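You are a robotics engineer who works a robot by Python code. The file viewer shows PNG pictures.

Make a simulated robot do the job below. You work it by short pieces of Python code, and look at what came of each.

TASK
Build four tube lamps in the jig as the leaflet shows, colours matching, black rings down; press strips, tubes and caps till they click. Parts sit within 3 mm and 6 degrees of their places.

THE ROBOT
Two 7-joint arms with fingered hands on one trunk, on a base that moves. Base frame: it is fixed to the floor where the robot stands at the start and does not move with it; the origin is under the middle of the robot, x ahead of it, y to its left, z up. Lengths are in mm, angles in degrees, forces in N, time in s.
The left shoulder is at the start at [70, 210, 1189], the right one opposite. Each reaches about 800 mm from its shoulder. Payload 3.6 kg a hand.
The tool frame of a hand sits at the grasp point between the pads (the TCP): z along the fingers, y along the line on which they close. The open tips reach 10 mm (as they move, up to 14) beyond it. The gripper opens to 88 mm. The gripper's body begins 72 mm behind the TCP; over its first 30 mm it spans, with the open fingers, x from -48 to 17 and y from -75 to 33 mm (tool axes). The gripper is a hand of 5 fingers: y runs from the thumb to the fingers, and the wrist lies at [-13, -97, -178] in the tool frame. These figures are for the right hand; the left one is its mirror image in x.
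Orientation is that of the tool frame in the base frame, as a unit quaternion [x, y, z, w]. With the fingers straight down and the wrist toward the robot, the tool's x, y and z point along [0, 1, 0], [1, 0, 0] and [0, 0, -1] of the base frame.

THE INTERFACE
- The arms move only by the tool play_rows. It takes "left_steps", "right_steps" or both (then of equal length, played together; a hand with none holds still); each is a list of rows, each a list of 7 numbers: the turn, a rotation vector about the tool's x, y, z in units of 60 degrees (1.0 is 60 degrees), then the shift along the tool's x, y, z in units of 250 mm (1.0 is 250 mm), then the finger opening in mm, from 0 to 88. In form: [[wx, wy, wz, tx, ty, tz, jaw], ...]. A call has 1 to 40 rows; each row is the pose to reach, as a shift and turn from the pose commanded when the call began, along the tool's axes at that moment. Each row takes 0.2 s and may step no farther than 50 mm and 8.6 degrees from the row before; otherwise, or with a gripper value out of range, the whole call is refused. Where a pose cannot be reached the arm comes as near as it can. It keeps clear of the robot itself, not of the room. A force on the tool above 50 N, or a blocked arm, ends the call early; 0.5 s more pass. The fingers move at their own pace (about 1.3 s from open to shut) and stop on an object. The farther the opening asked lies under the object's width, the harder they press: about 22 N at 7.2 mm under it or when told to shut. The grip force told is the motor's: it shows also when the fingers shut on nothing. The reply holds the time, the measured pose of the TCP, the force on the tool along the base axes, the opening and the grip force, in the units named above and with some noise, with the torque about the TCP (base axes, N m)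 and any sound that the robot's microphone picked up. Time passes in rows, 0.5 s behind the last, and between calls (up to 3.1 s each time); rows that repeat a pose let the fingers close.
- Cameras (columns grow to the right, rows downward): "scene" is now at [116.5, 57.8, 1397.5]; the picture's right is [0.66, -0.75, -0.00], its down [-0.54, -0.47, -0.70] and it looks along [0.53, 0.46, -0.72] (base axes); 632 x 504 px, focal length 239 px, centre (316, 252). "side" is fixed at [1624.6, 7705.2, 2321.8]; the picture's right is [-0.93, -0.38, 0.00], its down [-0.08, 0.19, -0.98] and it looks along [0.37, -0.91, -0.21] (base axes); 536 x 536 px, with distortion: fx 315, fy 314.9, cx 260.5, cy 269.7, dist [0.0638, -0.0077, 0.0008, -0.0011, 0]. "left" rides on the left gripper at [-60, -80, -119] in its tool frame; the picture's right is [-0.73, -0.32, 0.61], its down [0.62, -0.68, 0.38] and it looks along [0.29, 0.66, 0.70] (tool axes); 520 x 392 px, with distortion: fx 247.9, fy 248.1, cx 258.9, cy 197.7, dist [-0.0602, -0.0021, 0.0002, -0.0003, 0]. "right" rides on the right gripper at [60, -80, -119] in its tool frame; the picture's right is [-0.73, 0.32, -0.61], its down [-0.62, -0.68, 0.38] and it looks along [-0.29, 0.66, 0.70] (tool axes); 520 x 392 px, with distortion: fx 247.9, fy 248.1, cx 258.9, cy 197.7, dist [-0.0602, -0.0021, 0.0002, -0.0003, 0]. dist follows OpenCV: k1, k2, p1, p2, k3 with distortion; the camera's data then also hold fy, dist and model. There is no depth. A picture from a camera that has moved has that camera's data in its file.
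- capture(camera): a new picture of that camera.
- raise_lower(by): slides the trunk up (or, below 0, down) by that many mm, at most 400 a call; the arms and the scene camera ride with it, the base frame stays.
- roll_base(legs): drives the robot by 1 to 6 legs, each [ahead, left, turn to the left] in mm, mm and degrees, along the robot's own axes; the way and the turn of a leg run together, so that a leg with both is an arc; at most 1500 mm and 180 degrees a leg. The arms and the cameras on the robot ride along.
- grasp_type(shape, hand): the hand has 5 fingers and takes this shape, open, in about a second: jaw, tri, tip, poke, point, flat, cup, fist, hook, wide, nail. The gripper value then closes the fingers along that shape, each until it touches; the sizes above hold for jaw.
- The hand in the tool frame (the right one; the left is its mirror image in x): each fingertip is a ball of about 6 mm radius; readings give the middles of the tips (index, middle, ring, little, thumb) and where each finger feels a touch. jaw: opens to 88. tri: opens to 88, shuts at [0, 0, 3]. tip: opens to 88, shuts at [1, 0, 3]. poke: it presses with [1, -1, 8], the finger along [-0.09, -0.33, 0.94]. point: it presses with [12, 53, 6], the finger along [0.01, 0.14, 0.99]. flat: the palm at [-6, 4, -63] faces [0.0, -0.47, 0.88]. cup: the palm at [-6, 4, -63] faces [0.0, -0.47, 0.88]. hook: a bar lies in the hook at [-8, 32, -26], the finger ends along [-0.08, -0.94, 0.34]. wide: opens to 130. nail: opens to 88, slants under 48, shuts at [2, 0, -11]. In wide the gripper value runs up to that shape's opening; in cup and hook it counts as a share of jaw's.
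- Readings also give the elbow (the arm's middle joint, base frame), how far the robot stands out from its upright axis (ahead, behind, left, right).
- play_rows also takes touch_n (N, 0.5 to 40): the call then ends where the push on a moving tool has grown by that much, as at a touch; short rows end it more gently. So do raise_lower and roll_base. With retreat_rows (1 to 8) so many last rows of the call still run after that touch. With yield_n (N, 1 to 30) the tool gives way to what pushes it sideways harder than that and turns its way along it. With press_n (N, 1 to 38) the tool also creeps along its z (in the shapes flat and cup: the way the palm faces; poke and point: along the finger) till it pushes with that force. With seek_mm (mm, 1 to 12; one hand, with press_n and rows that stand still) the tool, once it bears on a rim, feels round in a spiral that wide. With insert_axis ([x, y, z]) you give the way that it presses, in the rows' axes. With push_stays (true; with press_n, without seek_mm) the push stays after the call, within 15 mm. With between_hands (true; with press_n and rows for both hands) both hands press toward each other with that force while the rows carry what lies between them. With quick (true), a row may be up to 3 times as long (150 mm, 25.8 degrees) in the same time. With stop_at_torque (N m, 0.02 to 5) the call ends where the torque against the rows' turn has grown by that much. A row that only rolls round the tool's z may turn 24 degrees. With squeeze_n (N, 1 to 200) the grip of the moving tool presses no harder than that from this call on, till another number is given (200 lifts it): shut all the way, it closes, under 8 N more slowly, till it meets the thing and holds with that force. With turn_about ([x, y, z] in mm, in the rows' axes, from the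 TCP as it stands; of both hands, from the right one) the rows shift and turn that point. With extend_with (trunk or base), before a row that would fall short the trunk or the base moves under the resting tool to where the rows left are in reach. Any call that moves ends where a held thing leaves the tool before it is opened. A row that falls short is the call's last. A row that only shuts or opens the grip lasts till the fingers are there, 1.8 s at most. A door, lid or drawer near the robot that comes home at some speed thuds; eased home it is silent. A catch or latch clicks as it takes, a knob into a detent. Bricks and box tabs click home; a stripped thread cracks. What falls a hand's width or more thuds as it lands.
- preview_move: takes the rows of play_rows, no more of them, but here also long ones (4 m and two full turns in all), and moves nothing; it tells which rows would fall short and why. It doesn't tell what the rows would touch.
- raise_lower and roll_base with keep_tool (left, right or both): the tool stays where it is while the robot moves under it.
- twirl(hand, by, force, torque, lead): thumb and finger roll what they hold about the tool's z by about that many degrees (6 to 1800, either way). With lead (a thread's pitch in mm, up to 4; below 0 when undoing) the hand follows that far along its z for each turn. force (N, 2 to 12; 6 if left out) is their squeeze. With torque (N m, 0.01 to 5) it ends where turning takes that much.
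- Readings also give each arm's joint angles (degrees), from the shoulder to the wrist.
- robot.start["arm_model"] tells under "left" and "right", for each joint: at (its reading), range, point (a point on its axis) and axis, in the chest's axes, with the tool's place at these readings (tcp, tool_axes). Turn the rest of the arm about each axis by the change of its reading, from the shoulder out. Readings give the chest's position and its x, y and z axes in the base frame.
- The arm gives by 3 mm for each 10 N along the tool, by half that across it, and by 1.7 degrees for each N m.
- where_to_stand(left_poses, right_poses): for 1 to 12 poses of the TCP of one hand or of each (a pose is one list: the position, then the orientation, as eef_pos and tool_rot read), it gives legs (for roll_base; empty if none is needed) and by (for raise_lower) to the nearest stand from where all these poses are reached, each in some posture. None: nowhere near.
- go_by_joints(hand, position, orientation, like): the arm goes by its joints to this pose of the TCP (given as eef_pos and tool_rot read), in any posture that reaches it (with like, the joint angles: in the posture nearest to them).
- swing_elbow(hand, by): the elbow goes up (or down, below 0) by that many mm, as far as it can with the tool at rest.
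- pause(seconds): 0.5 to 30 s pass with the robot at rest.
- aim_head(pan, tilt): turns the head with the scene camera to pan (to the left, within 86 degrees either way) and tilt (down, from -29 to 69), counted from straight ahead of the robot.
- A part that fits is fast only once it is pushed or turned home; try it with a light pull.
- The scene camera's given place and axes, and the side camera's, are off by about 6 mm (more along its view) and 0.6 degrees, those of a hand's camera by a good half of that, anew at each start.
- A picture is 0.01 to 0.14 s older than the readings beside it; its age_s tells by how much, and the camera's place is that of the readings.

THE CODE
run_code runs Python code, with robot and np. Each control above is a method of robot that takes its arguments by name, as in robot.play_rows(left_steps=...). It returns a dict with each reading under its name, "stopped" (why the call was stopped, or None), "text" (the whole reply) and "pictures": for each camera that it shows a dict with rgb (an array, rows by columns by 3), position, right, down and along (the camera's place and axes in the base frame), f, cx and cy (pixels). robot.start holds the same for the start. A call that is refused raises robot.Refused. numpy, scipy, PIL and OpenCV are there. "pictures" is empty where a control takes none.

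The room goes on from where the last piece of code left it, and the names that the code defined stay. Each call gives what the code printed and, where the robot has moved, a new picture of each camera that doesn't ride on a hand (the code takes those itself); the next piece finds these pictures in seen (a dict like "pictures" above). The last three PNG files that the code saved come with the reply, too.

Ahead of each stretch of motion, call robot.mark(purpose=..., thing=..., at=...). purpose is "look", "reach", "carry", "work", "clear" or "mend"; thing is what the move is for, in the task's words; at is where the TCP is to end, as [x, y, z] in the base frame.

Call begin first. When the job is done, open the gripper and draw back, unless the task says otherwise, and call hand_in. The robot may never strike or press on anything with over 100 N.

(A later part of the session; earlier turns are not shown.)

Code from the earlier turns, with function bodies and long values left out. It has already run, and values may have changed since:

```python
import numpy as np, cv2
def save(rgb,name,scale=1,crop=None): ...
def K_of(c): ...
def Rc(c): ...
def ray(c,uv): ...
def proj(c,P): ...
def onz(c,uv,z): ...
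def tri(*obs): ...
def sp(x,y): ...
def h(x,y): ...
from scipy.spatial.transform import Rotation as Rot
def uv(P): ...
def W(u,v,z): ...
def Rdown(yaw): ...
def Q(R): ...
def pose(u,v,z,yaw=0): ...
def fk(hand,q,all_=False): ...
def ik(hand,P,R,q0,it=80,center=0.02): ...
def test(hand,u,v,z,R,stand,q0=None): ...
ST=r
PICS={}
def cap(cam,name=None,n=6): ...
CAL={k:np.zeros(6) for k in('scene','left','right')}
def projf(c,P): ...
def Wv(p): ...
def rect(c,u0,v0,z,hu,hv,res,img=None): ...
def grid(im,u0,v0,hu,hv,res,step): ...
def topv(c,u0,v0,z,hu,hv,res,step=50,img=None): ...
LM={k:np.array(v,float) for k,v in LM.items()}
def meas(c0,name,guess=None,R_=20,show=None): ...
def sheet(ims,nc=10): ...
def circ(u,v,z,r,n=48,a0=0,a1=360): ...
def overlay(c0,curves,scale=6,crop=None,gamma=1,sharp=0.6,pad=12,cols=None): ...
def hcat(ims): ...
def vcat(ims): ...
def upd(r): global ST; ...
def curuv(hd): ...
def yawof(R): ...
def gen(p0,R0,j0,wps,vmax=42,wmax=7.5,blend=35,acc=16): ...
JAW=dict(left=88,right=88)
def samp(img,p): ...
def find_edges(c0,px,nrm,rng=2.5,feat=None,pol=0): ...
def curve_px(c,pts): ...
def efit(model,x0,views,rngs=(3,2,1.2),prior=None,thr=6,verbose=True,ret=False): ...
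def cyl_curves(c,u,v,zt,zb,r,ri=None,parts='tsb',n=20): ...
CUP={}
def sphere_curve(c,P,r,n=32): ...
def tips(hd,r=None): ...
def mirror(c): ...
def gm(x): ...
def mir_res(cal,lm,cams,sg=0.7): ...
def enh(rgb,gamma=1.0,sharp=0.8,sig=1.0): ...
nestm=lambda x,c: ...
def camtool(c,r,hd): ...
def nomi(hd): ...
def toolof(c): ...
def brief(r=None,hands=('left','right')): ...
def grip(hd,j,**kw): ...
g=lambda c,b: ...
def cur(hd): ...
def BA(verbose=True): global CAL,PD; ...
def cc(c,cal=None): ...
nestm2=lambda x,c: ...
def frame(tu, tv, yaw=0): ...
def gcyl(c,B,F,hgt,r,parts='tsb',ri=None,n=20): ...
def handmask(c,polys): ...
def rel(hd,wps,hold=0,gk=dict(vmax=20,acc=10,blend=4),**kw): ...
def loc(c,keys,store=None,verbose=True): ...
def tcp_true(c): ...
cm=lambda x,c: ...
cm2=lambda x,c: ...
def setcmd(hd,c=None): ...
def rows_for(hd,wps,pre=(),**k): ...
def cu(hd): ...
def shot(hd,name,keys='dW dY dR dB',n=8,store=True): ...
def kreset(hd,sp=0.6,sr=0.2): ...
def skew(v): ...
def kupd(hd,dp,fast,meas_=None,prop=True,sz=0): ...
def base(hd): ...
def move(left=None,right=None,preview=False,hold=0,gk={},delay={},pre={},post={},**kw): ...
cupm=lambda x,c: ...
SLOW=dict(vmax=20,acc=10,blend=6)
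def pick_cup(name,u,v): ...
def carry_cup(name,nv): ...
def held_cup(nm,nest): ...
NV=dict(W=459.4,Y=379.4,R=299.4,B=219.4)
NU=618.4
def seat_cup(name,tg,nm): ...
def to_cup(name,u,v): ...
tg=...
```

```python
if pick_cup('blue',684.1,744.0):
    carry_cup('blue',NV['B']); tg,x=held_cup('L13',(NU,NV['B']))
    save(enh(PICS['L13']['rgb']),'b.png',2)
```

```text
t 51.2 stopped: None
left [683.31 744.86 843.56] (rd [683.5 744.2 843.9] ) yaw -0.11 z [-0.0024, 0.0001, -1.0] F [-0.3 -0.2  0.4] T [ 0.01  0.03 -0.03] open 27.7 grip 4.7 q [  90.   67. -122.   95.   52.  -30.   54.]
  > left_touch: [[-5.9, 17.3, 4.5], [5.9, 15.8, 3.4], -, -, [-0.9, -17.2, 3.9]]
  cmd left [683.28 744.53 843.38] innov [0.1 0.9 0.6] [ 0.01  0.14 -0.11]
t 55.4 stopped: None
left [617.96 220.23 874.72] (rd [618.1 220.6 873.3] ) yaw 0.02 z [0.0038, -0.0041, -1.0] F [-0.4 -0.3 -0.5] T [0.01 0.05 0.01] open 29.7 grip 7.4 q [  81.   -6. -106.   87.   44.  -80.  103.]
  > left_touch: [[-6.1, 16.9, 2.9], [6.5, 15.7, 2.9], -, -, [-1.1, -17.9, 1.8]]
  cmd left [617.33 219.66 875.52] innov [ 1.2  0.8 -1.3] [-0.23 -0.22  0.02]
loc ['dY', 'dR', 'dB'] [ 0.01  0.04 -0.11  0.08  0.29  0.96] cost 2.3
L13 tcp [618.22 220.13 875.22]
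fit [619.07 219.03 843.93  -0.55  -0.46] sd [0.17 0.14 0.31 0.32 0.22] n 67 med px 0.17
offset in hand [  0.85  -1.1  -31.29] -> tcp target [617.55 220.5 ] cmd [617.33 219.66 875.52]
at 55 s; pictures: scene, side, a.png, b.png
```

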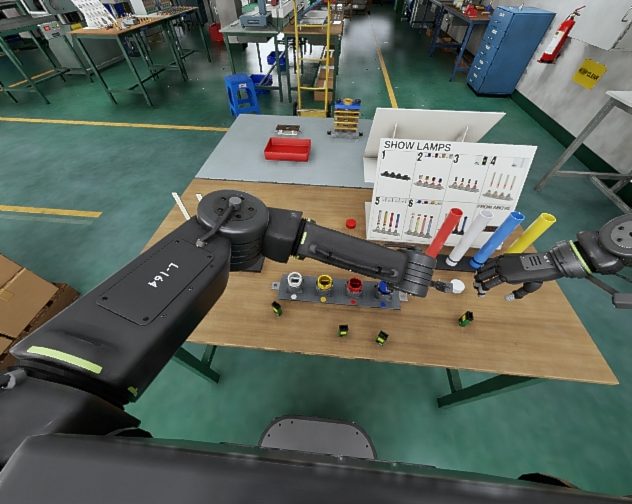

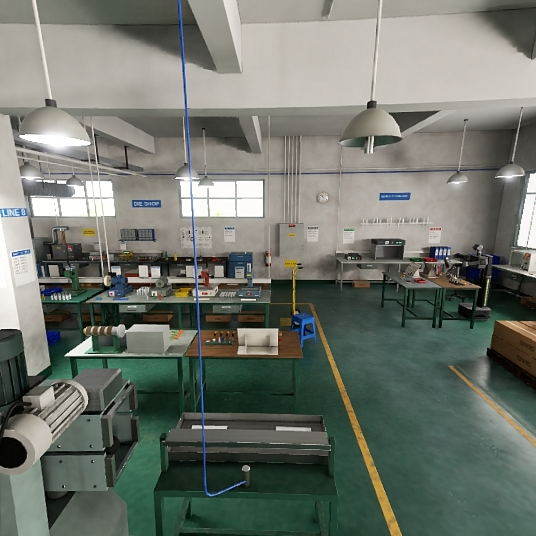

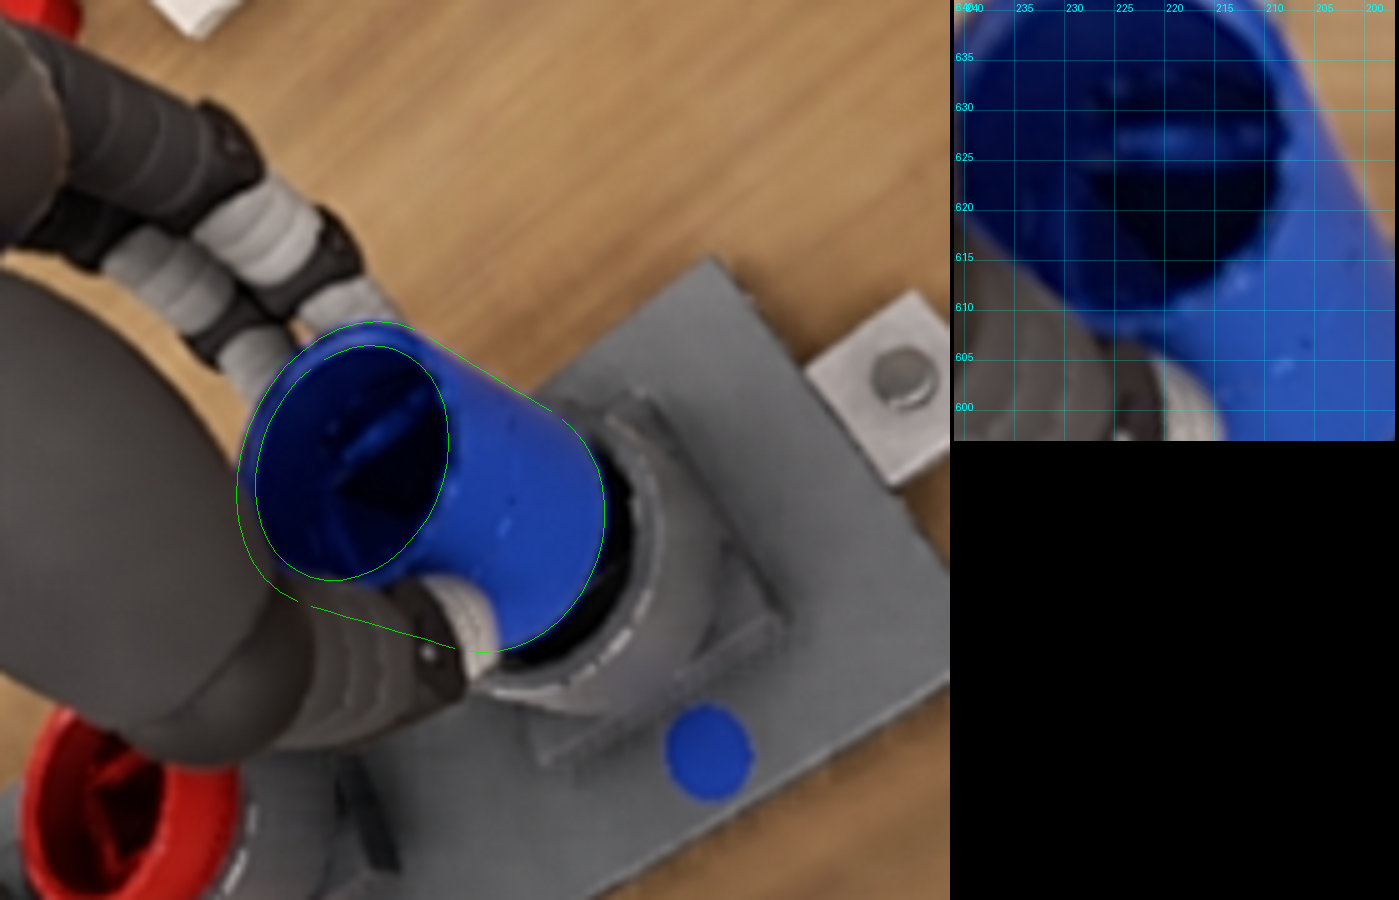

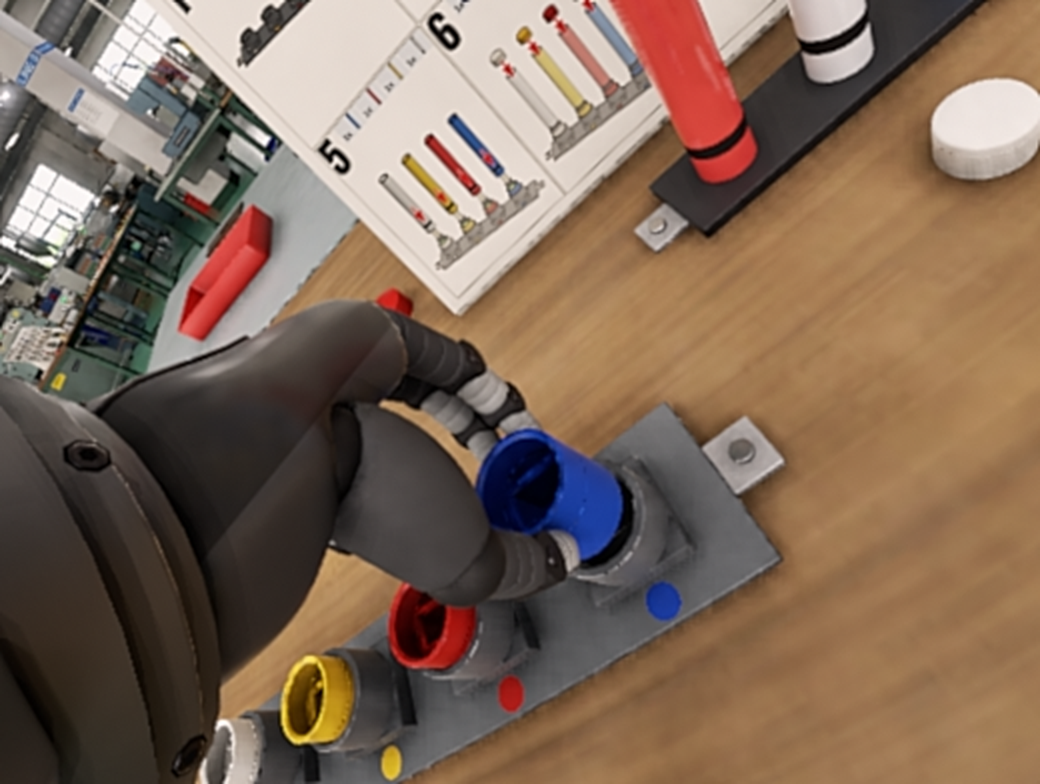

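```python
ok=seat_cup('blue',tg,'L13'); print(ok)
BA(False); print(CAL,LM)
def box_edges(c,B,F,a,b,hh,n=8,which='all',z0=0):
    """box with half sizes a (local u), b (local v), height hh above B. visible silhouette + top edges"""
    C=F.T@(uv(c['position'])-B); cs=np.array([[a,b],[a,-b],[-a,-b],[-a,b]]); nr=np.array([[1,0],[0,-1],[-1,0],[0,1]]); hs=[a,b,a,b]
    vis=[(C[:2]@nr[i])>hs[i] for i in range(4)]; out=[]
    def seg(p,q,o={}): t=np.linspace(.12,.88,n)[:,None]; out.append(((np.array(p)*(1-t)+np.array(q)*t)@F.T+B,o))
    for i in range(4):
        j=(i+1)%4
        if not vis[i] and 't' in which: seg([*cs[i],hh],[*cs[j],hh])
        if vis[i] and 'b' in which: seg([*cs[i],z0],[*cs[j],z0])
        if vis[i]!=vis[i-1] and 's' in which: seg([*cs[i],z0],[*cs[i],hh])
    return out
drvm=lambda x,c: box_edges(c,np.array([x[0],x[1],x[6]]),frame(0,0,x[2]),x[3],x[4],x[5]-x[6],which='tsb')
DRV={};ims=[]
for k,g0,vs in((1,(540,494,-33),'R1 R2 S1'),(2,(500,324,10),'R1 R2 L0 S1'),(3,(492,236,-33),'R2 L0 S1'),(4,(560,25,82),'R0 R2 L0 S1')):
    x=efit(drvm,[*g0,5.5,10,840,800],[PICS[n] for n in vs.split()],prior=[5,5,10,1,1,3,1],rngs=(3,2,1.5,1)); DRV[k]=x
    ims.append(hcat([overlay(PICS[n],[p for p,o in drvm(x,cc(PICS[n]))],5,pad=6) for n in vs.split()]))
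save(vcat(ims),'a.png')
```

```text
t 57.7 stopped: stopped in row 7 (left hand): the force on the tool changed by as much as was asked; the commanded pose now lies on the row's line, as far along as the tool got
left [617.73 219.18 846.91] (rd [617.7 218.8 846.8] ) yaw 0.03 z [0.003, 0.0003, -1.0] F [0.2 1.5 0.6] T [-0.01  0.    0.01] open 28.2 grip 7.5 q [  75.   -6. -104.   84.   38.  -81.  101.]
  > left_touch: [[-6.4, 16.2, 3.6], [6.5, 15.3, 2.9], -, -, [-0.5, -17.3, 3.2]]
  > stopped in row 7 (left hand): the force on the tool changed by as much as was asked; the commanded pose now lies on the row's line, as far along as the tool got
  cmd left [617.6  219.56 846.91] innov [ 0.5 -1.1  0. ] [ 0.02 -0.17  0.03]
True
{'scene': array([-0.85,  0.27, -0.14, -1.67,  2.21,  6.77]), 'left': array([ 0.18,  0.19,  0.05,  0.77, -0.39, -3.02]), 'right': array([-0.31,  0.07,  0.63,  3.52,  1.58,  2.85])} {'dW': array([587.67, 459.26, 803.77]), 'dY': array([587.74, 379.29, 803.78]), 'dR': array([587.77, 299.32, 803.78]), 'dB': array([587.79, 219.34, 803.77]), 'jL': array([618.53, 515.42, 801.63]), 'jR': array([618.52, 163.2 , 801.63]), 'cL': array([737.66, 860.8 , 801.64]), 'cR': array([738.32, 558.33, 801.62]), 'tL': array([747.77, 120.7 , 801.63]), 'tR': array([ 747.99, -181.74,  801.64])}
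fit [540.39 493.33 -31.97   5.56   9.87 844.58 798.67] sd [0.07 0.09 0.53 0.08 0.09 0.18 0.21] n 146 med px 0.10
fit [498.94 325.64   7.69   5.6    9.84 844.83 798.22] sd [0.06 0.07 0.58 0.07 0.09 0.23 0.23] n 179 med px 0.13
fit [490.58 235.08 -31.27   5.56   9.59 844.73 797.82] sd [0.08 0.11 0.98 0.11 0.1  0.22 0.27] n 121 med px 0.15
fit [557.97  24.35  80.68   5.45   9.74 844.52 796.74] sd [0.07 0.07 0.67 0.08 0.07 0.22 0.35] n 192 med px 0.15
at 58 s; pictures: scene, side, a.png
```

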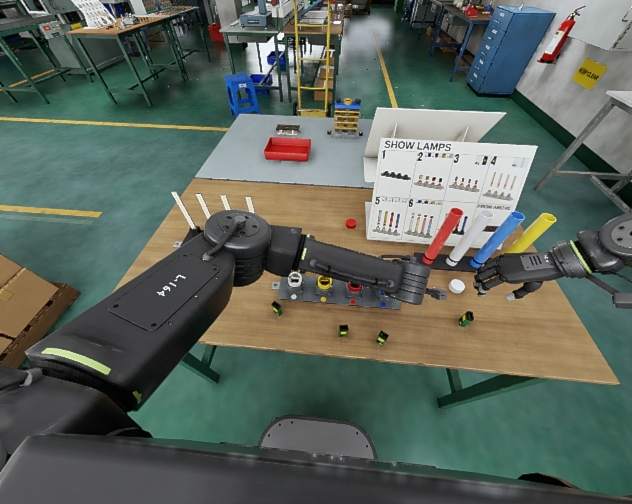

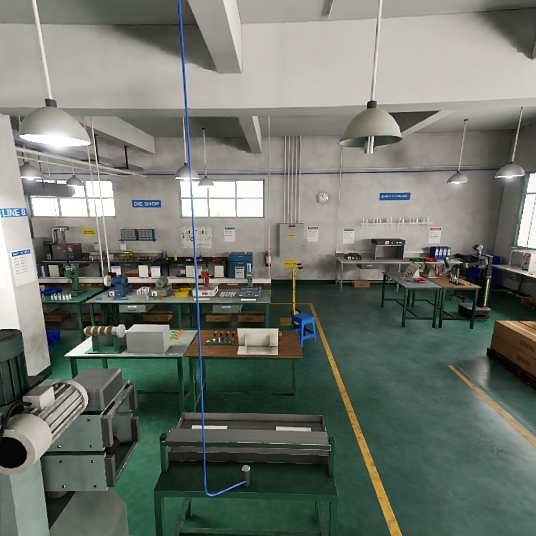

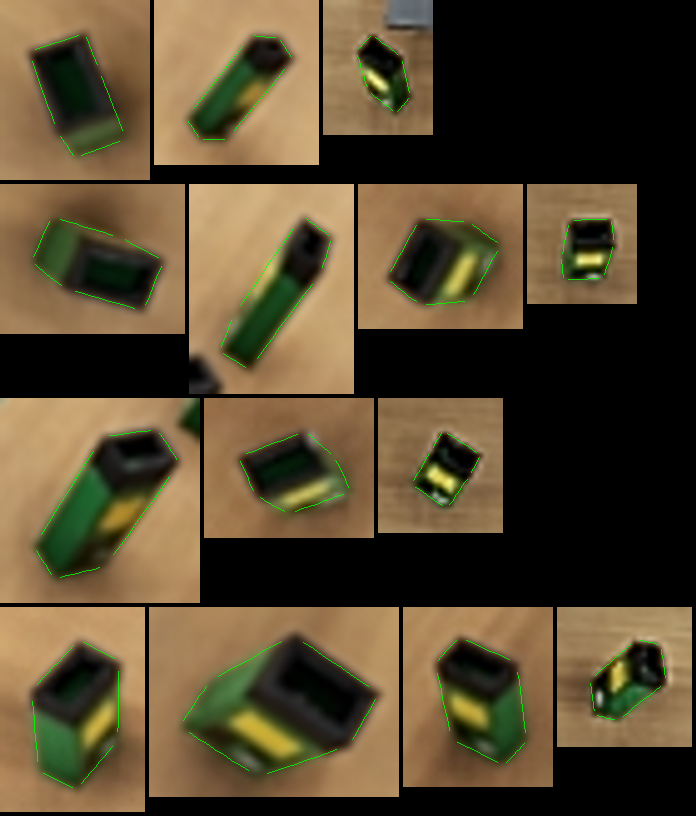

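```python
SU,SV=uv([13.5,388.8,0])[:2]+[1.5,0]; print(SU,SV)
def Rt(yaw=0,roll=0,pitch=0):
    # roll: about the tool's y; pitch: about the tool's x
    return Rdown(yaw)@Rot.from_euler('yx',[roll,pitch],degrees=True).as_matrix()
def best(hd,u,v,z,R_,cz=1189,st=None):
    su,sv=st or (SU,SV); res=[]
    for q0 in([40,60,-35,90,60,-30,20],[90,20,-110,110,40,-70,100],[100,60,-120,105,100,-60,-40]):
        q,ep,er,mg=test(hd,u,v,z,R_,(su,sv,cz),q0); res.append((round(ep+er*3,1),-round(mg),q.round(0).tolist()))
    return sorted(res)[0]
for cz in(1189,1300,1400):
    print(cz)
    for hd,k in(('left',1),('left',2),('left',3),('right',2),('right',3),('right',4)):
        d=DRV[k]; print(hd,k,best(hd,d[0],d[1],843,Rt(d[2]),cz),best(hd,d[0],d[1],910,Rt(d[2]),cz)[:2])
    for hd,v in(('left',459),('left',379),('right',299),('right',219)): print(hd,v,best(hd,618,v,860,Rt(0),cz))
```

```text
146.53345883747454 360.98889985377474
1189
left 1 (np.float64(0.0), -13, [34.0, 57.0, -66.0, 131.0, 30.0, -60.0, 42.0]) (np.float64(0.0), -6)
left 2 (np.float64(0.0), -2, [99.0, -7.0, -131.0, 120.0, 50.0, -79.0, 149.0]) (np.float64(0.0), -7)
left 3 (np.float64(0.0), -10, [83.0, 0.0, -117.0, 113.0, 32.0, -71.0, 101.0]) (np.float64(0.0), -13)
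right 2 (np.float64(0.0), -1, [91.0, 18.0, -130.0, 132.0, 27.0, -80.0, 126.0]) (np.float64(0.0), -5)
right 3 (np.float64(0.4), 0, [-24.0, -23.0, -20.0, 135.0, -48.0, -81.0, 25.0]) (np.float64(0.0), -1)
right 4 (np.float64(0.0), -30, [69.0, 77.0, -96.0, 97.0, -57.0, 51.0, 98.0]) (np.float64(0.0), -23)
left 459 (np.float64(0.0), -10, [82.0, 38.0, -112.0, 119.0, 32.0, -71.0, 98.0])
left 379 (np.float64(0.0), -10, [89.0, 20.0, -119.0, 111.0, 39.0, -71.0, 110.0])
right 299 (np.float64(0.0), -9, [86.0, 29.0, -115.0, 116.0, 35.0, -72.0, 104.0])
right 219 (np.float64(0.0), -12, [77.0, 47.0, -106.0, 121.0, 30.0, -69.0, 91.0])
1300
left 1 (np.float64(0.0), -30, [14.0, 47.0, -55.0, 114.0, 20.0, -49.0, 31.0]) (np.float64(0.0), -19)
left 2 (np.float64(0.0), -10, [-14.0, -11.0, -38.0, 104.0, -42.0, -71.0, 44.0]) (np.float64(0.0), -4)
left 3 (np.float64(0.0), -12, [11.0, 3.0, -64.0, 97.0, -9.0, -69.0, 37.0]) (np.float64(0.0), -9)
right 2 (np.float64(0.0), -13, [-13.0, 7.0, -35.0, 115.0, -20.0, -68.0, 30.0]) (np.float64(0.0), -6)
right 3 (np.float64(0.0), -10, [-24.0, -8.0, -19.0, 118.0, -41.0, -71.0, 47.0]) (np.float64(0.0), -4)
right 4 (np.float64(0.0), -38, [54.0, 66.0, -95.0, 81.0, -50.0, 43.0, 83.0]) (np.float64(0.0), -34)
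left 459 (np.float64(0.0), -14, [53.0, 36.0, -95.0, 104.0, 15.0, -67.0, 89.0])
left 379 (np.float64(0.0), -10, [60.0, 22.0, -104.0, 97.0, 19.0, -71.0, 97.0])
right 299 (np.float64(0.0), -12, [58.0, 29.0, -101.0, 101.0, 17.0, -69.0, 94.0])
right 219 (np.float64(0.0), -18, [51.0, 43.0, -92.0, 106.0, 14.0, -63.0, 85.0])
1400
left 1 (np.float64(0.0), -50, [28.0, 43.0, -83.0, 93.0, 4.0, -31.0, 55.0]) (np.float64(0.0), -37)
left 2 (np.float64(0.0), -18, [-4.0, -2.0, -47.0, 82.0, -38.0, -63.0, 66.0]) (np.float64(0.0), -13)
left 3 (np.float64(0.0), -27, [26.0, 4.0, -87.0, 75.0, -7.0, -53.0, 64.0]) (np.float64(0.0), -18)
right 2 (np.float64(0.0), -26, [-3.0, 16.0, -49.0, 94.0, -21.0, -55.0, 54.0]) (np.float64(0.0), -17)
right 3 (np.float64(0.0), -19, [-18.0, 1.0, -24.0, 97.0, -41.0, -62.0, 68.0]) (np.float64(0.0), -13)
right 4 (np.float64(0.0), -37, [44.0, 51.0, -94.0, 56.0, -37.0, 44.0, 64.0]) (np.float64(0.0), -39)
left 459 (np.float64(0.0), -27, [14.0, 19.0, -48.0, 83.0, -6.0, -54.0, 54.0])
left 379 (np.float64(0.0), -23, [17.0, 9.0, -53.0, 76.0, -12.0, -58.0, 59.0])
right 299 (np.float64(0.0), -25, [15.0, 14.0, -50.0, 80.0, -10.0, -56.0, 56.0])
right 219 (np.float64(0.0), -30, [36.0, 35.0, -83.0, 86.0, 3.0, -51.0, 82.0])
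at 58 s; pictures: none, as the robot has not moved
```

```python
robot.mark(purpose="reach",thing="driver boards",at=W(490.6,235.1,862).tolist())
r=upd(robot.grasp_type(shape='tri',hand='right')); JAW['right']=r['right_opening']; print(r['right_opening'],r['right_fingertips'])
p=cu('left'); d=DRV[3]; e=DRV[4]
mv=dict(left=[((p[0],p[1],888),Rdown(0),48),((d[0],d[1],888),Rt(d[2]),30),((d[0],d[1],864),Rt(d[2]),30)],right=[((e[0],e[1],864),Rt(e[2]),30)],pre=dict(left=[47]),gk=dict(blend=22,acc=13))
r=move(**mv,preview=True)
if 'every row is in reach' in r['text']:
    move(**mv)
    L14=shot('left','L14','dR dB jR'); R14=shot('right','R14','dR dB jR')
    save(hcat([enh(L14['rgb']),enh(R14['rgb'])]),'a.png',1.7)
```

```text
82.6 [[7.2, 48.5, 2.1], [-6.6, 49.0, 2.6], [-21.3, -6.1, -45.4], [-31.3, -7.1, -49.4], [0.0, -49.9, 0.6]]
9 rows; every row is in reach
left 
t 61.8 stopped: None
left [490.06 235.33 864.18] (rd [489.8 236.  863.6] ) yaw -31.28 z [-0.0002, 0.0004, -1.0] F [ 0.3 -0.7  0.2] T [0.02 0.   0.02] open 31.3 grip 0.2 q [  86.   -0. -115.  115.   36.  -72.  101.]
right [558.15  24.39 864.62] (rd [557.2  24.6 864.5] ) yaw 80.76 z [0.001, 0.0012, -1.0] F [-0.1 -0.3  0.8] T [0.01 0.03 0.02] open 27.6 grip 0.0 q [  96.   79. -124.  100.  128.  -50.  -83.]
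  cmd left [490.5  235.12 864.04] innov [-0.5  0.2  0.2] [ 0.02  0.01 -0.01]
  cmd right [558.04  24.39 864.11] innov [0.2 0.  0.6] [ 0.07 -0.06  0.08]
loc ['jR'] [-0.1  -0.03 -0.01 -0.25  0.71  0.08] cost 1.5
L14 tcp [490.35 235.69 864.57]
code10:32: RuntimeWarning: invalid value encountered in scalar divide
  w=np.clip(gp-0.4*gp[m].max(),0,None)*m; return (w*xs).sum()/w.sum()
code10:33: RuntimeWarning: Mean of empty slice.
  pu=f[:,np.abs(dv[0])<7].mean(1); pv=f[np.abs(du[:,0])<8].mean(0)
numpy/_core/_methods.py:136: RuntimeWarning: invalid value encountered in divide
  ret = um.true_divide(
loc ['dR', 'dB'] [ 0.01 -0.05 -0.03 -0.23 -0.01  0.  ] cost 0.3
R14 tcp [558.86  24.1  864.54]
at 62 s; pictures: scene, side, a.png
```

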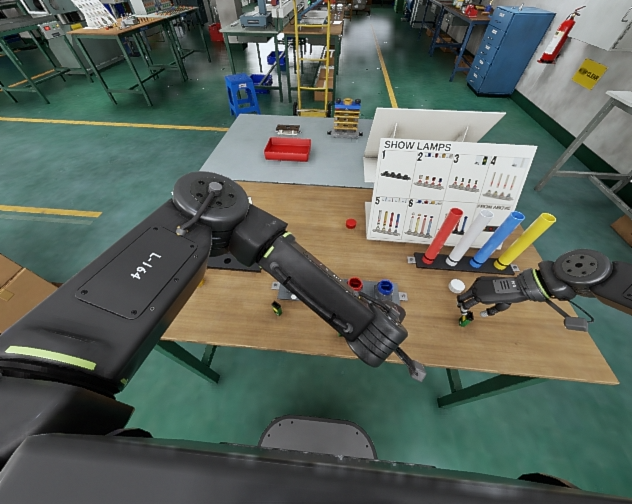

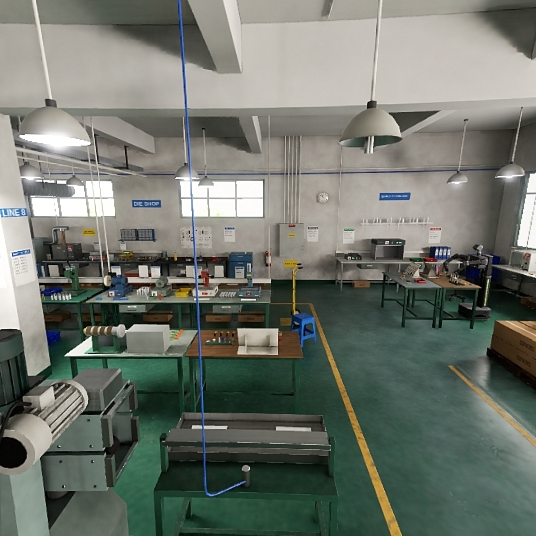

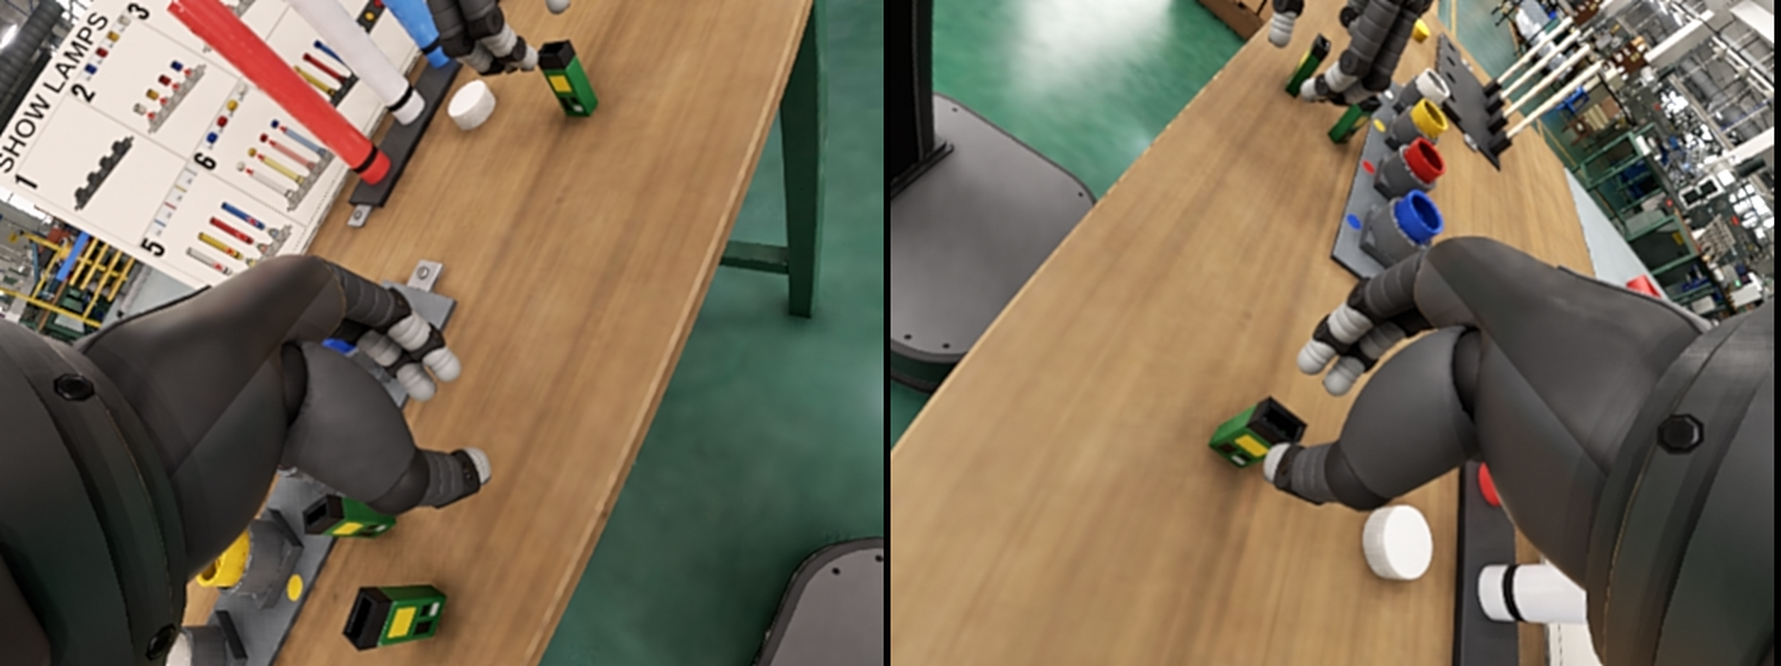

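```python
S14=cap('scene','S14')
def wire(x):
    F=frame(0,0,x[2]); cs=np.array([[1,1],[1,-1],[-1,-1],[-1,1],[1,1]])*[5.5,9.8]; out=[]
    for z in(798.3,844.6): out.append(np.c_[cs,np.zeros(5)]@F.T+[x[0],x[1],z])
    for i in range(4): out.append(np.array([out[0][i],out[1][i]]))
    return out
cv=sum([wire(DRV[k]) for k in DRV],[])
save(overlay(L14,cv,2.6,crop=(0,0,520,392)),'a.png')
save(overlay(R14,cv,6,crop=(180,0,380,170)),'b.png')
save(overlay(S14,cv,6,crop=(250,260,490,390)),'c.png')
```

```text
at 62 s; pictures: a.png, b.png, c.png
```

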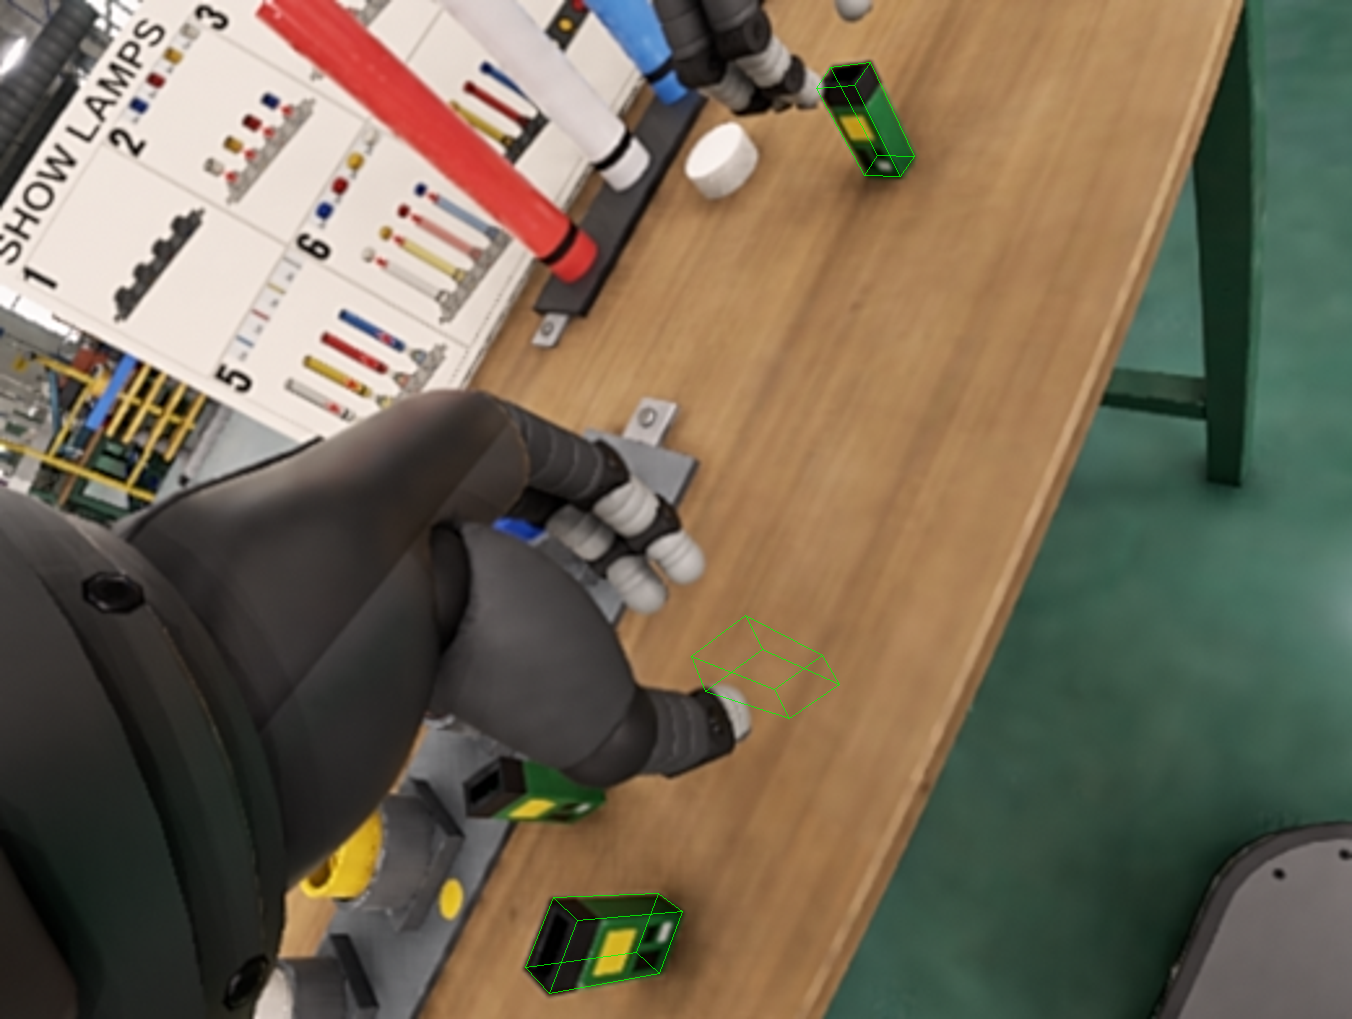

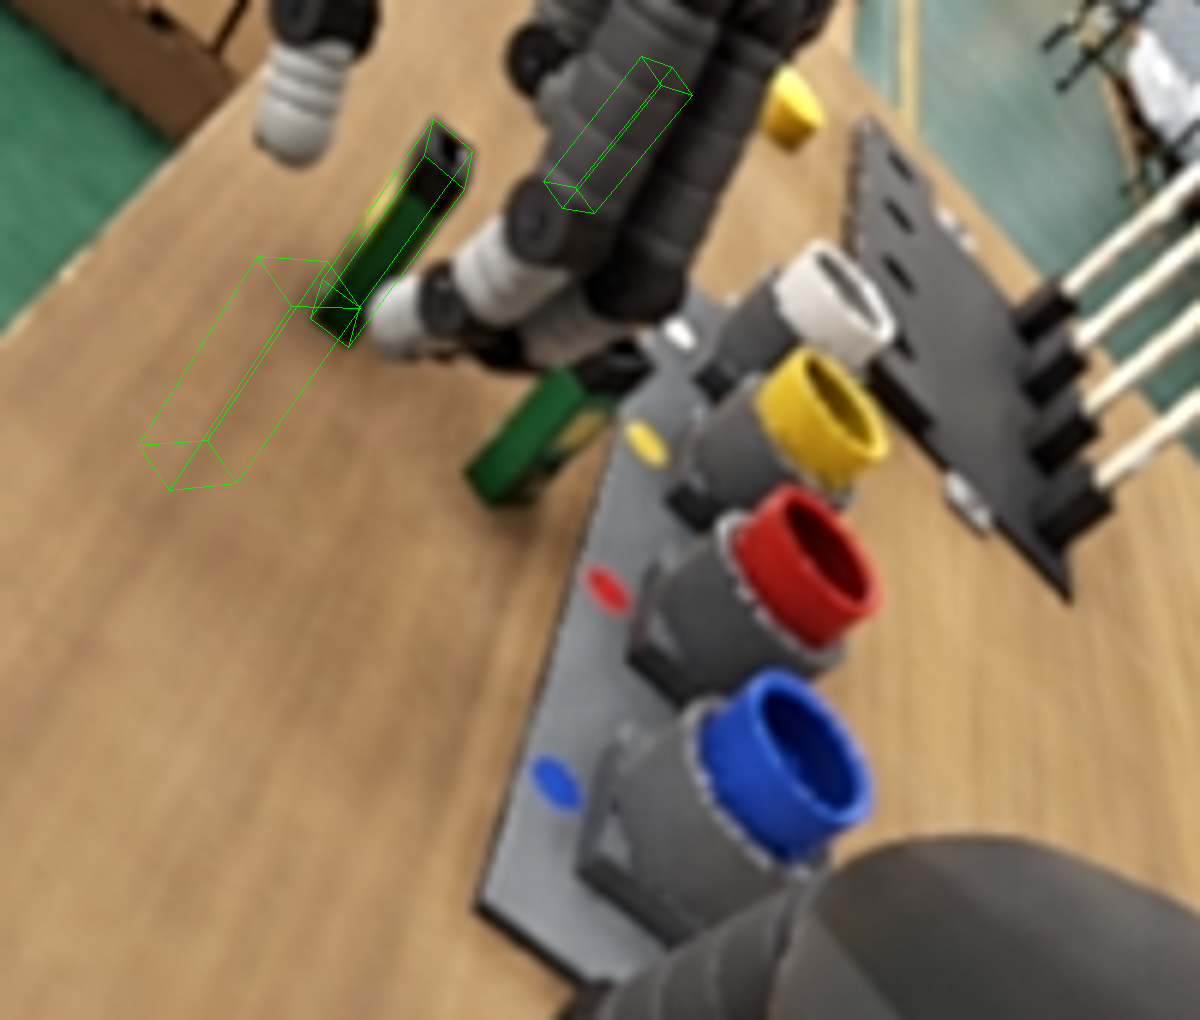

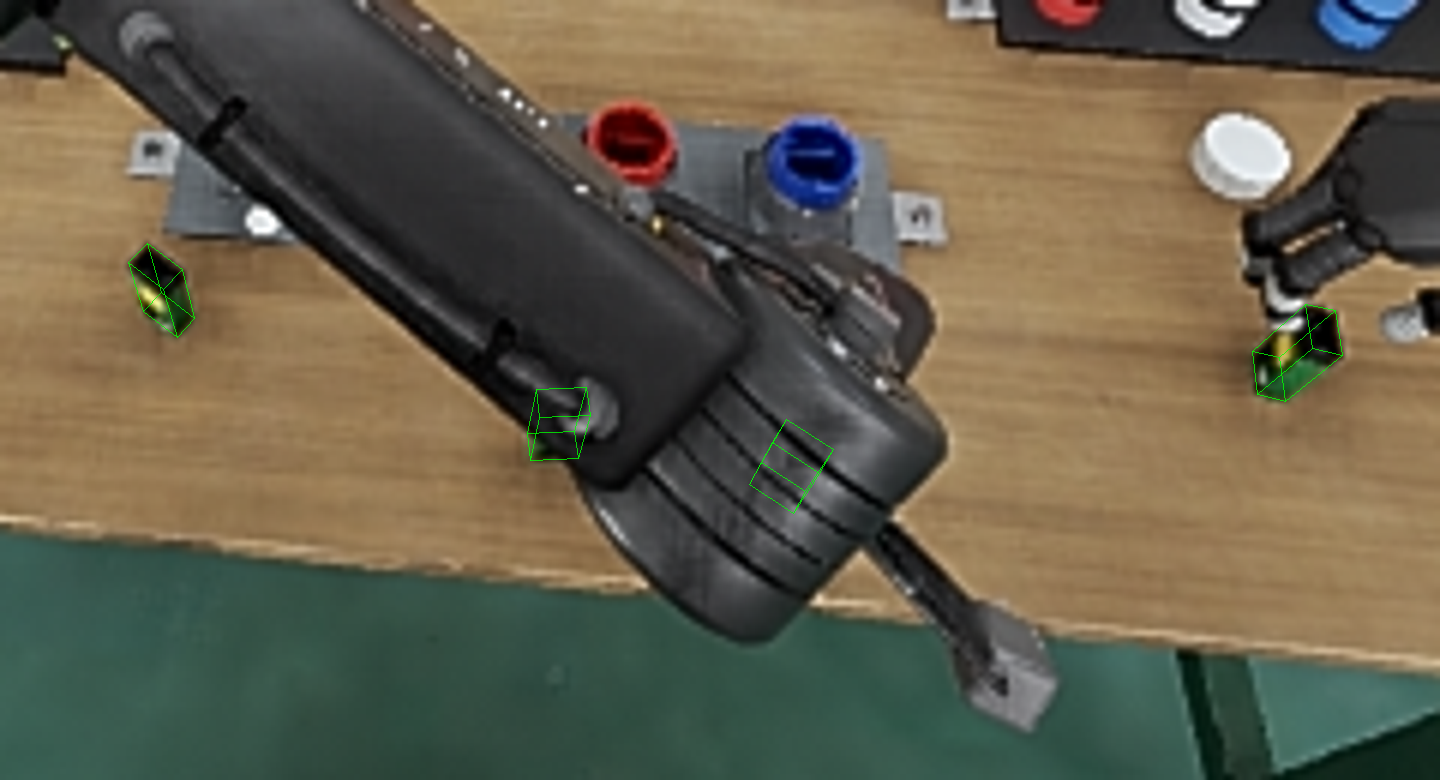

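```python
P,e=tri((cc(L14),(490/2.6,785/2.6)),(cc(R14),(180+615/6,365/6))); print(uv(P),e)
print(uv(onz(cc(R14),(180+495/6,485/6),798.3)),uv(onz(cc(L14),(490/2.6,785/2.6),844.6)))
def drvm(x,c): return box_edges(c,np.array([x[0],x[1],798.3]),frame(0,0,x[2]),5.55,9.8,46.3,which='tsb')
p=uv(onz(cc(L14),(490/2.6,785/2.6),844.6))
save(hcat([topv(c,p[0],p[1],844.6,25,25,0.12,5,img=enh(c['rgb'],0.5,0.6)) for c in(L14,R14)]+[topv(c,p[0],p[1],798.3,25,25,0.12,5,img=enh(c['rgb'],0.5,0.6)) for c in(L14,R14)]),'a.png')
```

```text
[555.53 312.45 840.3 ] [array([-0.3, -0.1]), array([-0.2,  0.1])]
[553.28 312.29 798.3 ] [550.14 309.66 844.6 ]
at 62 s; pictures: a.png
```

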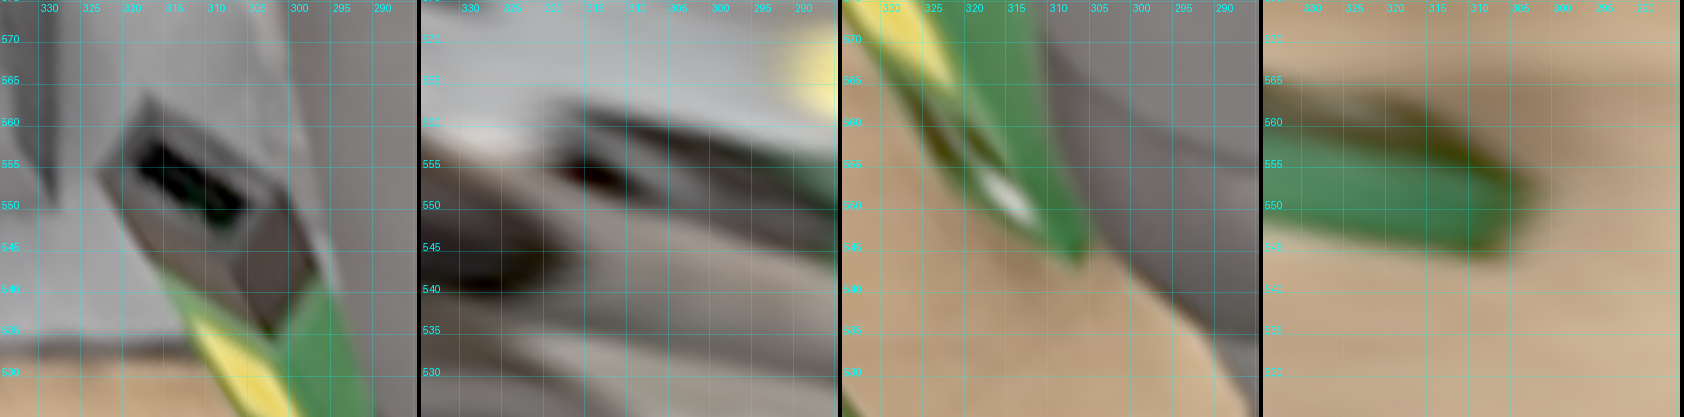

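```python
import warnings; warnings.filterwarnings('ignore')
MASK_OPEN_L=[[(0,190),(120,170),(165,148),(195,150),(240,170),(262,195),(274,215),(268,228),(258,234),(238,238),(246,262),(275,260),(290,266),(292,284),(262,300),(228,305),(165,280),(120,392),(0,392)]]
def mirpoly(ps): return [[(int(round(517.8-x-8)),int(y-2)) for x,y in p] for p in ps]
L14['mask']=handmask(L14,MASK_OPEN_L); R14['mask']=handmask(R14,mirpoly(MASK_OPEN_L))
DRV[4]=efit(drvm,DRV[4][:3],[R14,L14],rngs=(2,1.5,1)); print(efit(drvm,DRV[4],[R14],rngs=(1.5,1)))
DRV[2]=efit(drvm,DRV[2][:3],[R14,L14],rngs=(2,1.5,1))
DRV[3]=efit(drvm,[553.3,311.8,-33],[R14,L14],rngs=(1.5,1),prior=[2,2,4])
d=DRV[3];e=DRV[4]
robot.mark(purpose="reach",thing="driver boards",at=W(d[0],d[1],864).tolist())
move(left=[((d[0],d[1],864),Rt(d[2]),30)],right=[((e[0],e[1],842),Rt(e[2]),28)],gk=dict(vmax=30,acc=10,blend=6))
L15=shot('left','L15','dR dB jR'); R15=shot('right','R15','dR dB')
L15['mask']=L14['mask'];R15['mask']=R14['mask']
DRV[3]=efit(drvm,DRV[3],[L15],rngs=(3,1.5,1)); print(efit(drvm,DRV[4],[R15],rngs=(1.5,1)))
cv=sum([wire(DRV[k]) for k in DRV],[])
save(hcat([overlay(L15,cv,4,crop=(170,130,370,330)),overlay(R15,cv,4,crop=(150,130,350,330))]),'a.png')
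```

```text
fit [557.79  24.24  78.1 ] sd [0.07 0.08 0.71] n 83 med px 0.35
fit [558.2   24.46  80.1 ] sd [0.09 0.08 1.13] n 37 med px 0.16
[558.2   24.46  80.1 ]
fit [499.48 326.34   6.  ] sd [0.09 0.07 0.82] n 78 med px 0.22
fit [553.61 311.7  -33.29] sd [0.11 0.12 0.89] n 75 med px 0.20
t 63.4 stopped: None
left [552.82 311.96 863.41] (rd [552.4 312.2 862.6] ) yaw -32.97 z [-0.0014, -0.0, -1.0] F [-0.6 -0.1 -0.1] T [ 0.04  0.01 -0.01] open 31.3 grip 0.0 q [  90.   16. -119.  118.   34.  -59.   92.]
right [556.74  25.68 842.64] (rd [556.4  25.2 842.5] ) yaw 78.41 z [-0.0032, 0.0036, -1.0] F [-0.1  0.7 -0.2] T [ 0.01  0.01 -0.01] open 26.2 grip 0.0 q [  92.   78. -124.   99.  130.  -45.  -84.]
  cmd left [553.42 311.72 863.9 ] innov [-0.8  0.3 -0.6] [-0.    0.08  0.32]
  cmd right [557.18  25.06 842.32] innov [-1.1  1.4  0.6] [0.21 0.18 0.32]
loc ['dR', 'dB', 'jR'] [-0.07  0.   -0.09 -0.01  0.71 -1.26] cost 6.7
L15 tcp [552.13 312.61 864.75]
loc ['dR', 'dB'] [-0.09  0.    0.    0.03  0.74  0.14] cost 1.3
R15 tcp [557.59  25.42 842.36]
fit [553.53 311.92 -33.94] sd [0.11 0.09 1.37] n 37 med px 0.31
fit [557.37  24.44  78.83] sd [0.08 0.08 0.98] n 30 med px 0.17
[557.37  24.44  78.83]
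at 63 s; pictures: scene, side, a.png
```

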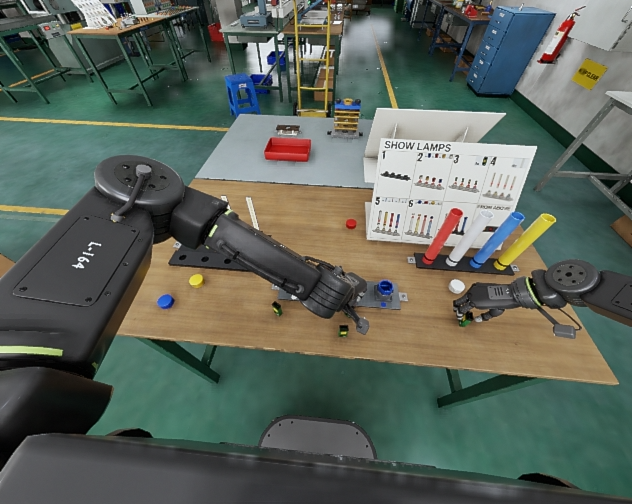

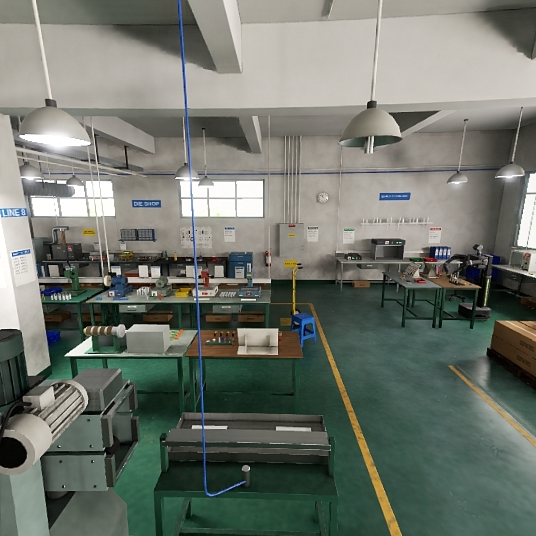

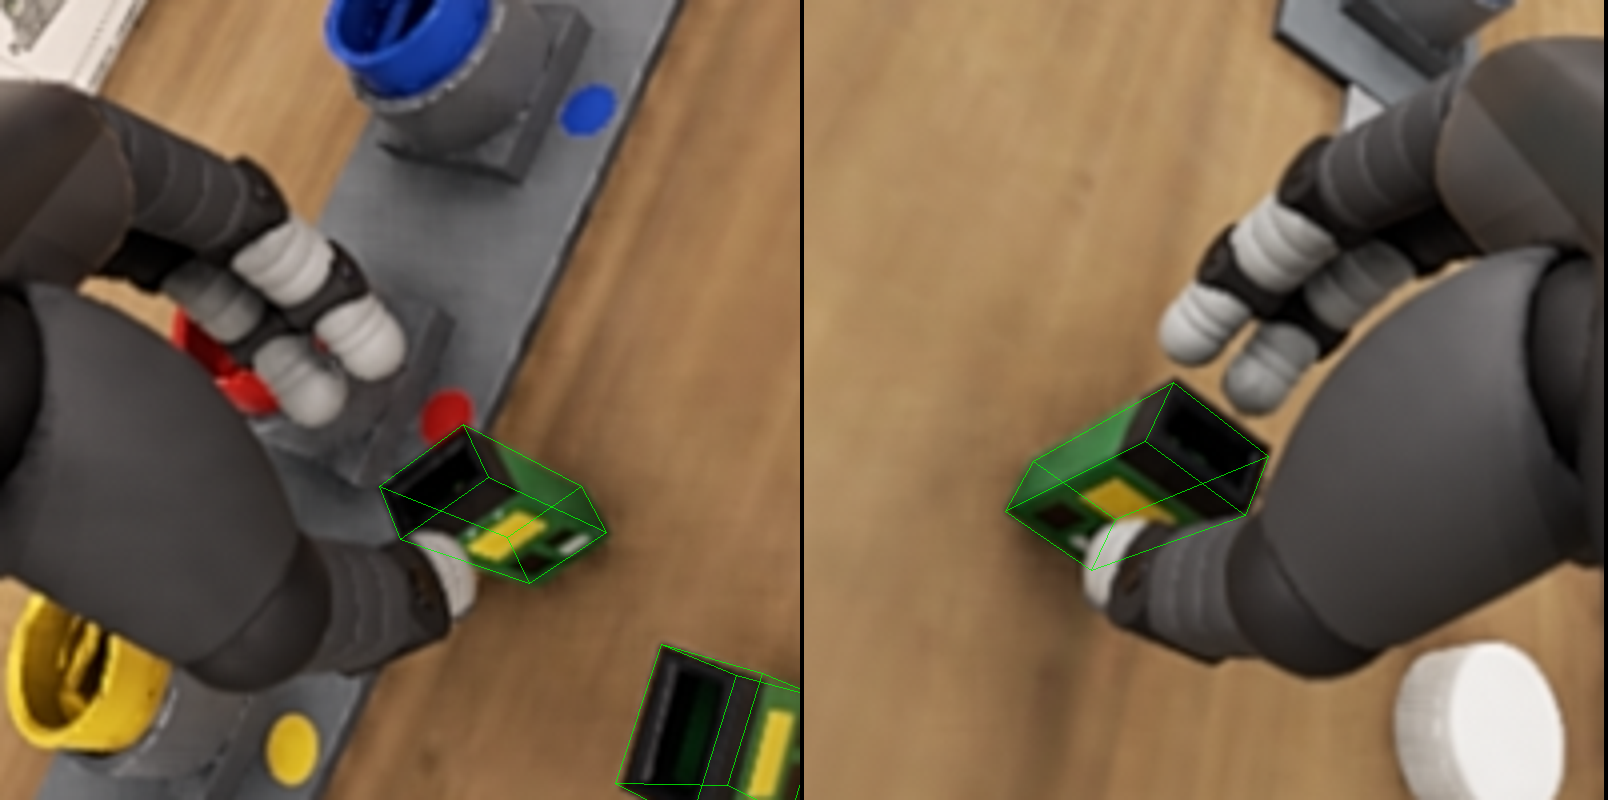

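```python
d=DRV[3];e=DRV[4]
robot.mark(purpose="reach",thing="driver boards",at=W(d[0],d[1],842).tolist())
move(left=[((d[0]+.3,d[1]-.2,842.3),Rt(-33.3),24)],right=[((557.4,24.3,842.3),Rt(79),24)],gk=SLOW,post=dict(left=[3],right=[24,24,3]),squeeze_n=12)
print(ST['left_fingertips'],ST['right_fingertips'])
L16=shot('left','L16','dR dB jR'); R16=shot('right','R16','dR dB')
cv=sum([wire(DRV[k]) for k in DRV],[])
save(hcat([overlay(L16,cv,6,crop=(210,170,340,300)),overlay(R16,cv,6,crop=(180,170,310,300))]),'a.png')
```

```text
t 65.9 stopped: None
left [553.89 312.57 842.35] (rd [553.9 312.4 842.1] ) yaw -33.31 z [-0.0033, 0.0012, -1.0] F [0.2 0.2 1.1] T [ 0.01 -0.   -0.05] open 9.2 grip 11.7 q [  88.   15. -121.  115.   31.  -57.   93.]
right [557.9   24.28 842.8 ] (rd [558.3  23.8 843.1] ) yaw 78.87 z [-0.0018, -0.0048, -1.0] F [ 0.1  0.4 -0.9] T [0.02 0.02 0.04] open 8.4 grip 12.7 q [  93.   77. -124.   99.  129.  -46.  -84.]
  > left_touch: [[-6.8, 6.2, 3.4], [7.3, 6.2, 2.7], -, -, [0.4, -6.2, 1.9]]
  > right_touch: [[7.0, 5.6, 3.4], [-8.3, 5.5, 2.7], -, -, [-0.7, -6.3, 1.9]]
  cmd left [553.85 312.12 842.34] innov [0.1 0.9 0. ] [ 0.07  0.19 -0.01]
  cmd right [557.56  24.25 842.47] innov [ 0.5 -0.   0.5] [-0.27  0.1  -0.13]
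[[-7.2, 10.2, 2.0], [7.1, 10.6, 2.7], [20.5, -6.2, -49.2], [29.4, -7.0, -54.5], [-0.6, -9.7, 2.2]] [[7.2, 9.6, 2.5], [-7.5, 9.7, 3.4], [-21.0, -5.5, -51.0], [-30.2, -6.9, -55.5], [-0.3, -10.4, 2.0]]
loc ['dB', 'jR'] [-0.01 -0.01  0.01 -0.15 -0.19  0.21] cost 0.9
L16 tcp [554.18 312.64 842.63]
loc ['dR', 'dB'] [-0.12  0.04  0.02  0.34  0.47  0.22] cost 1.4
R16 tcp [558.23  24.35 842.35]
at 66 s; pictures: scene, side, a.png
```

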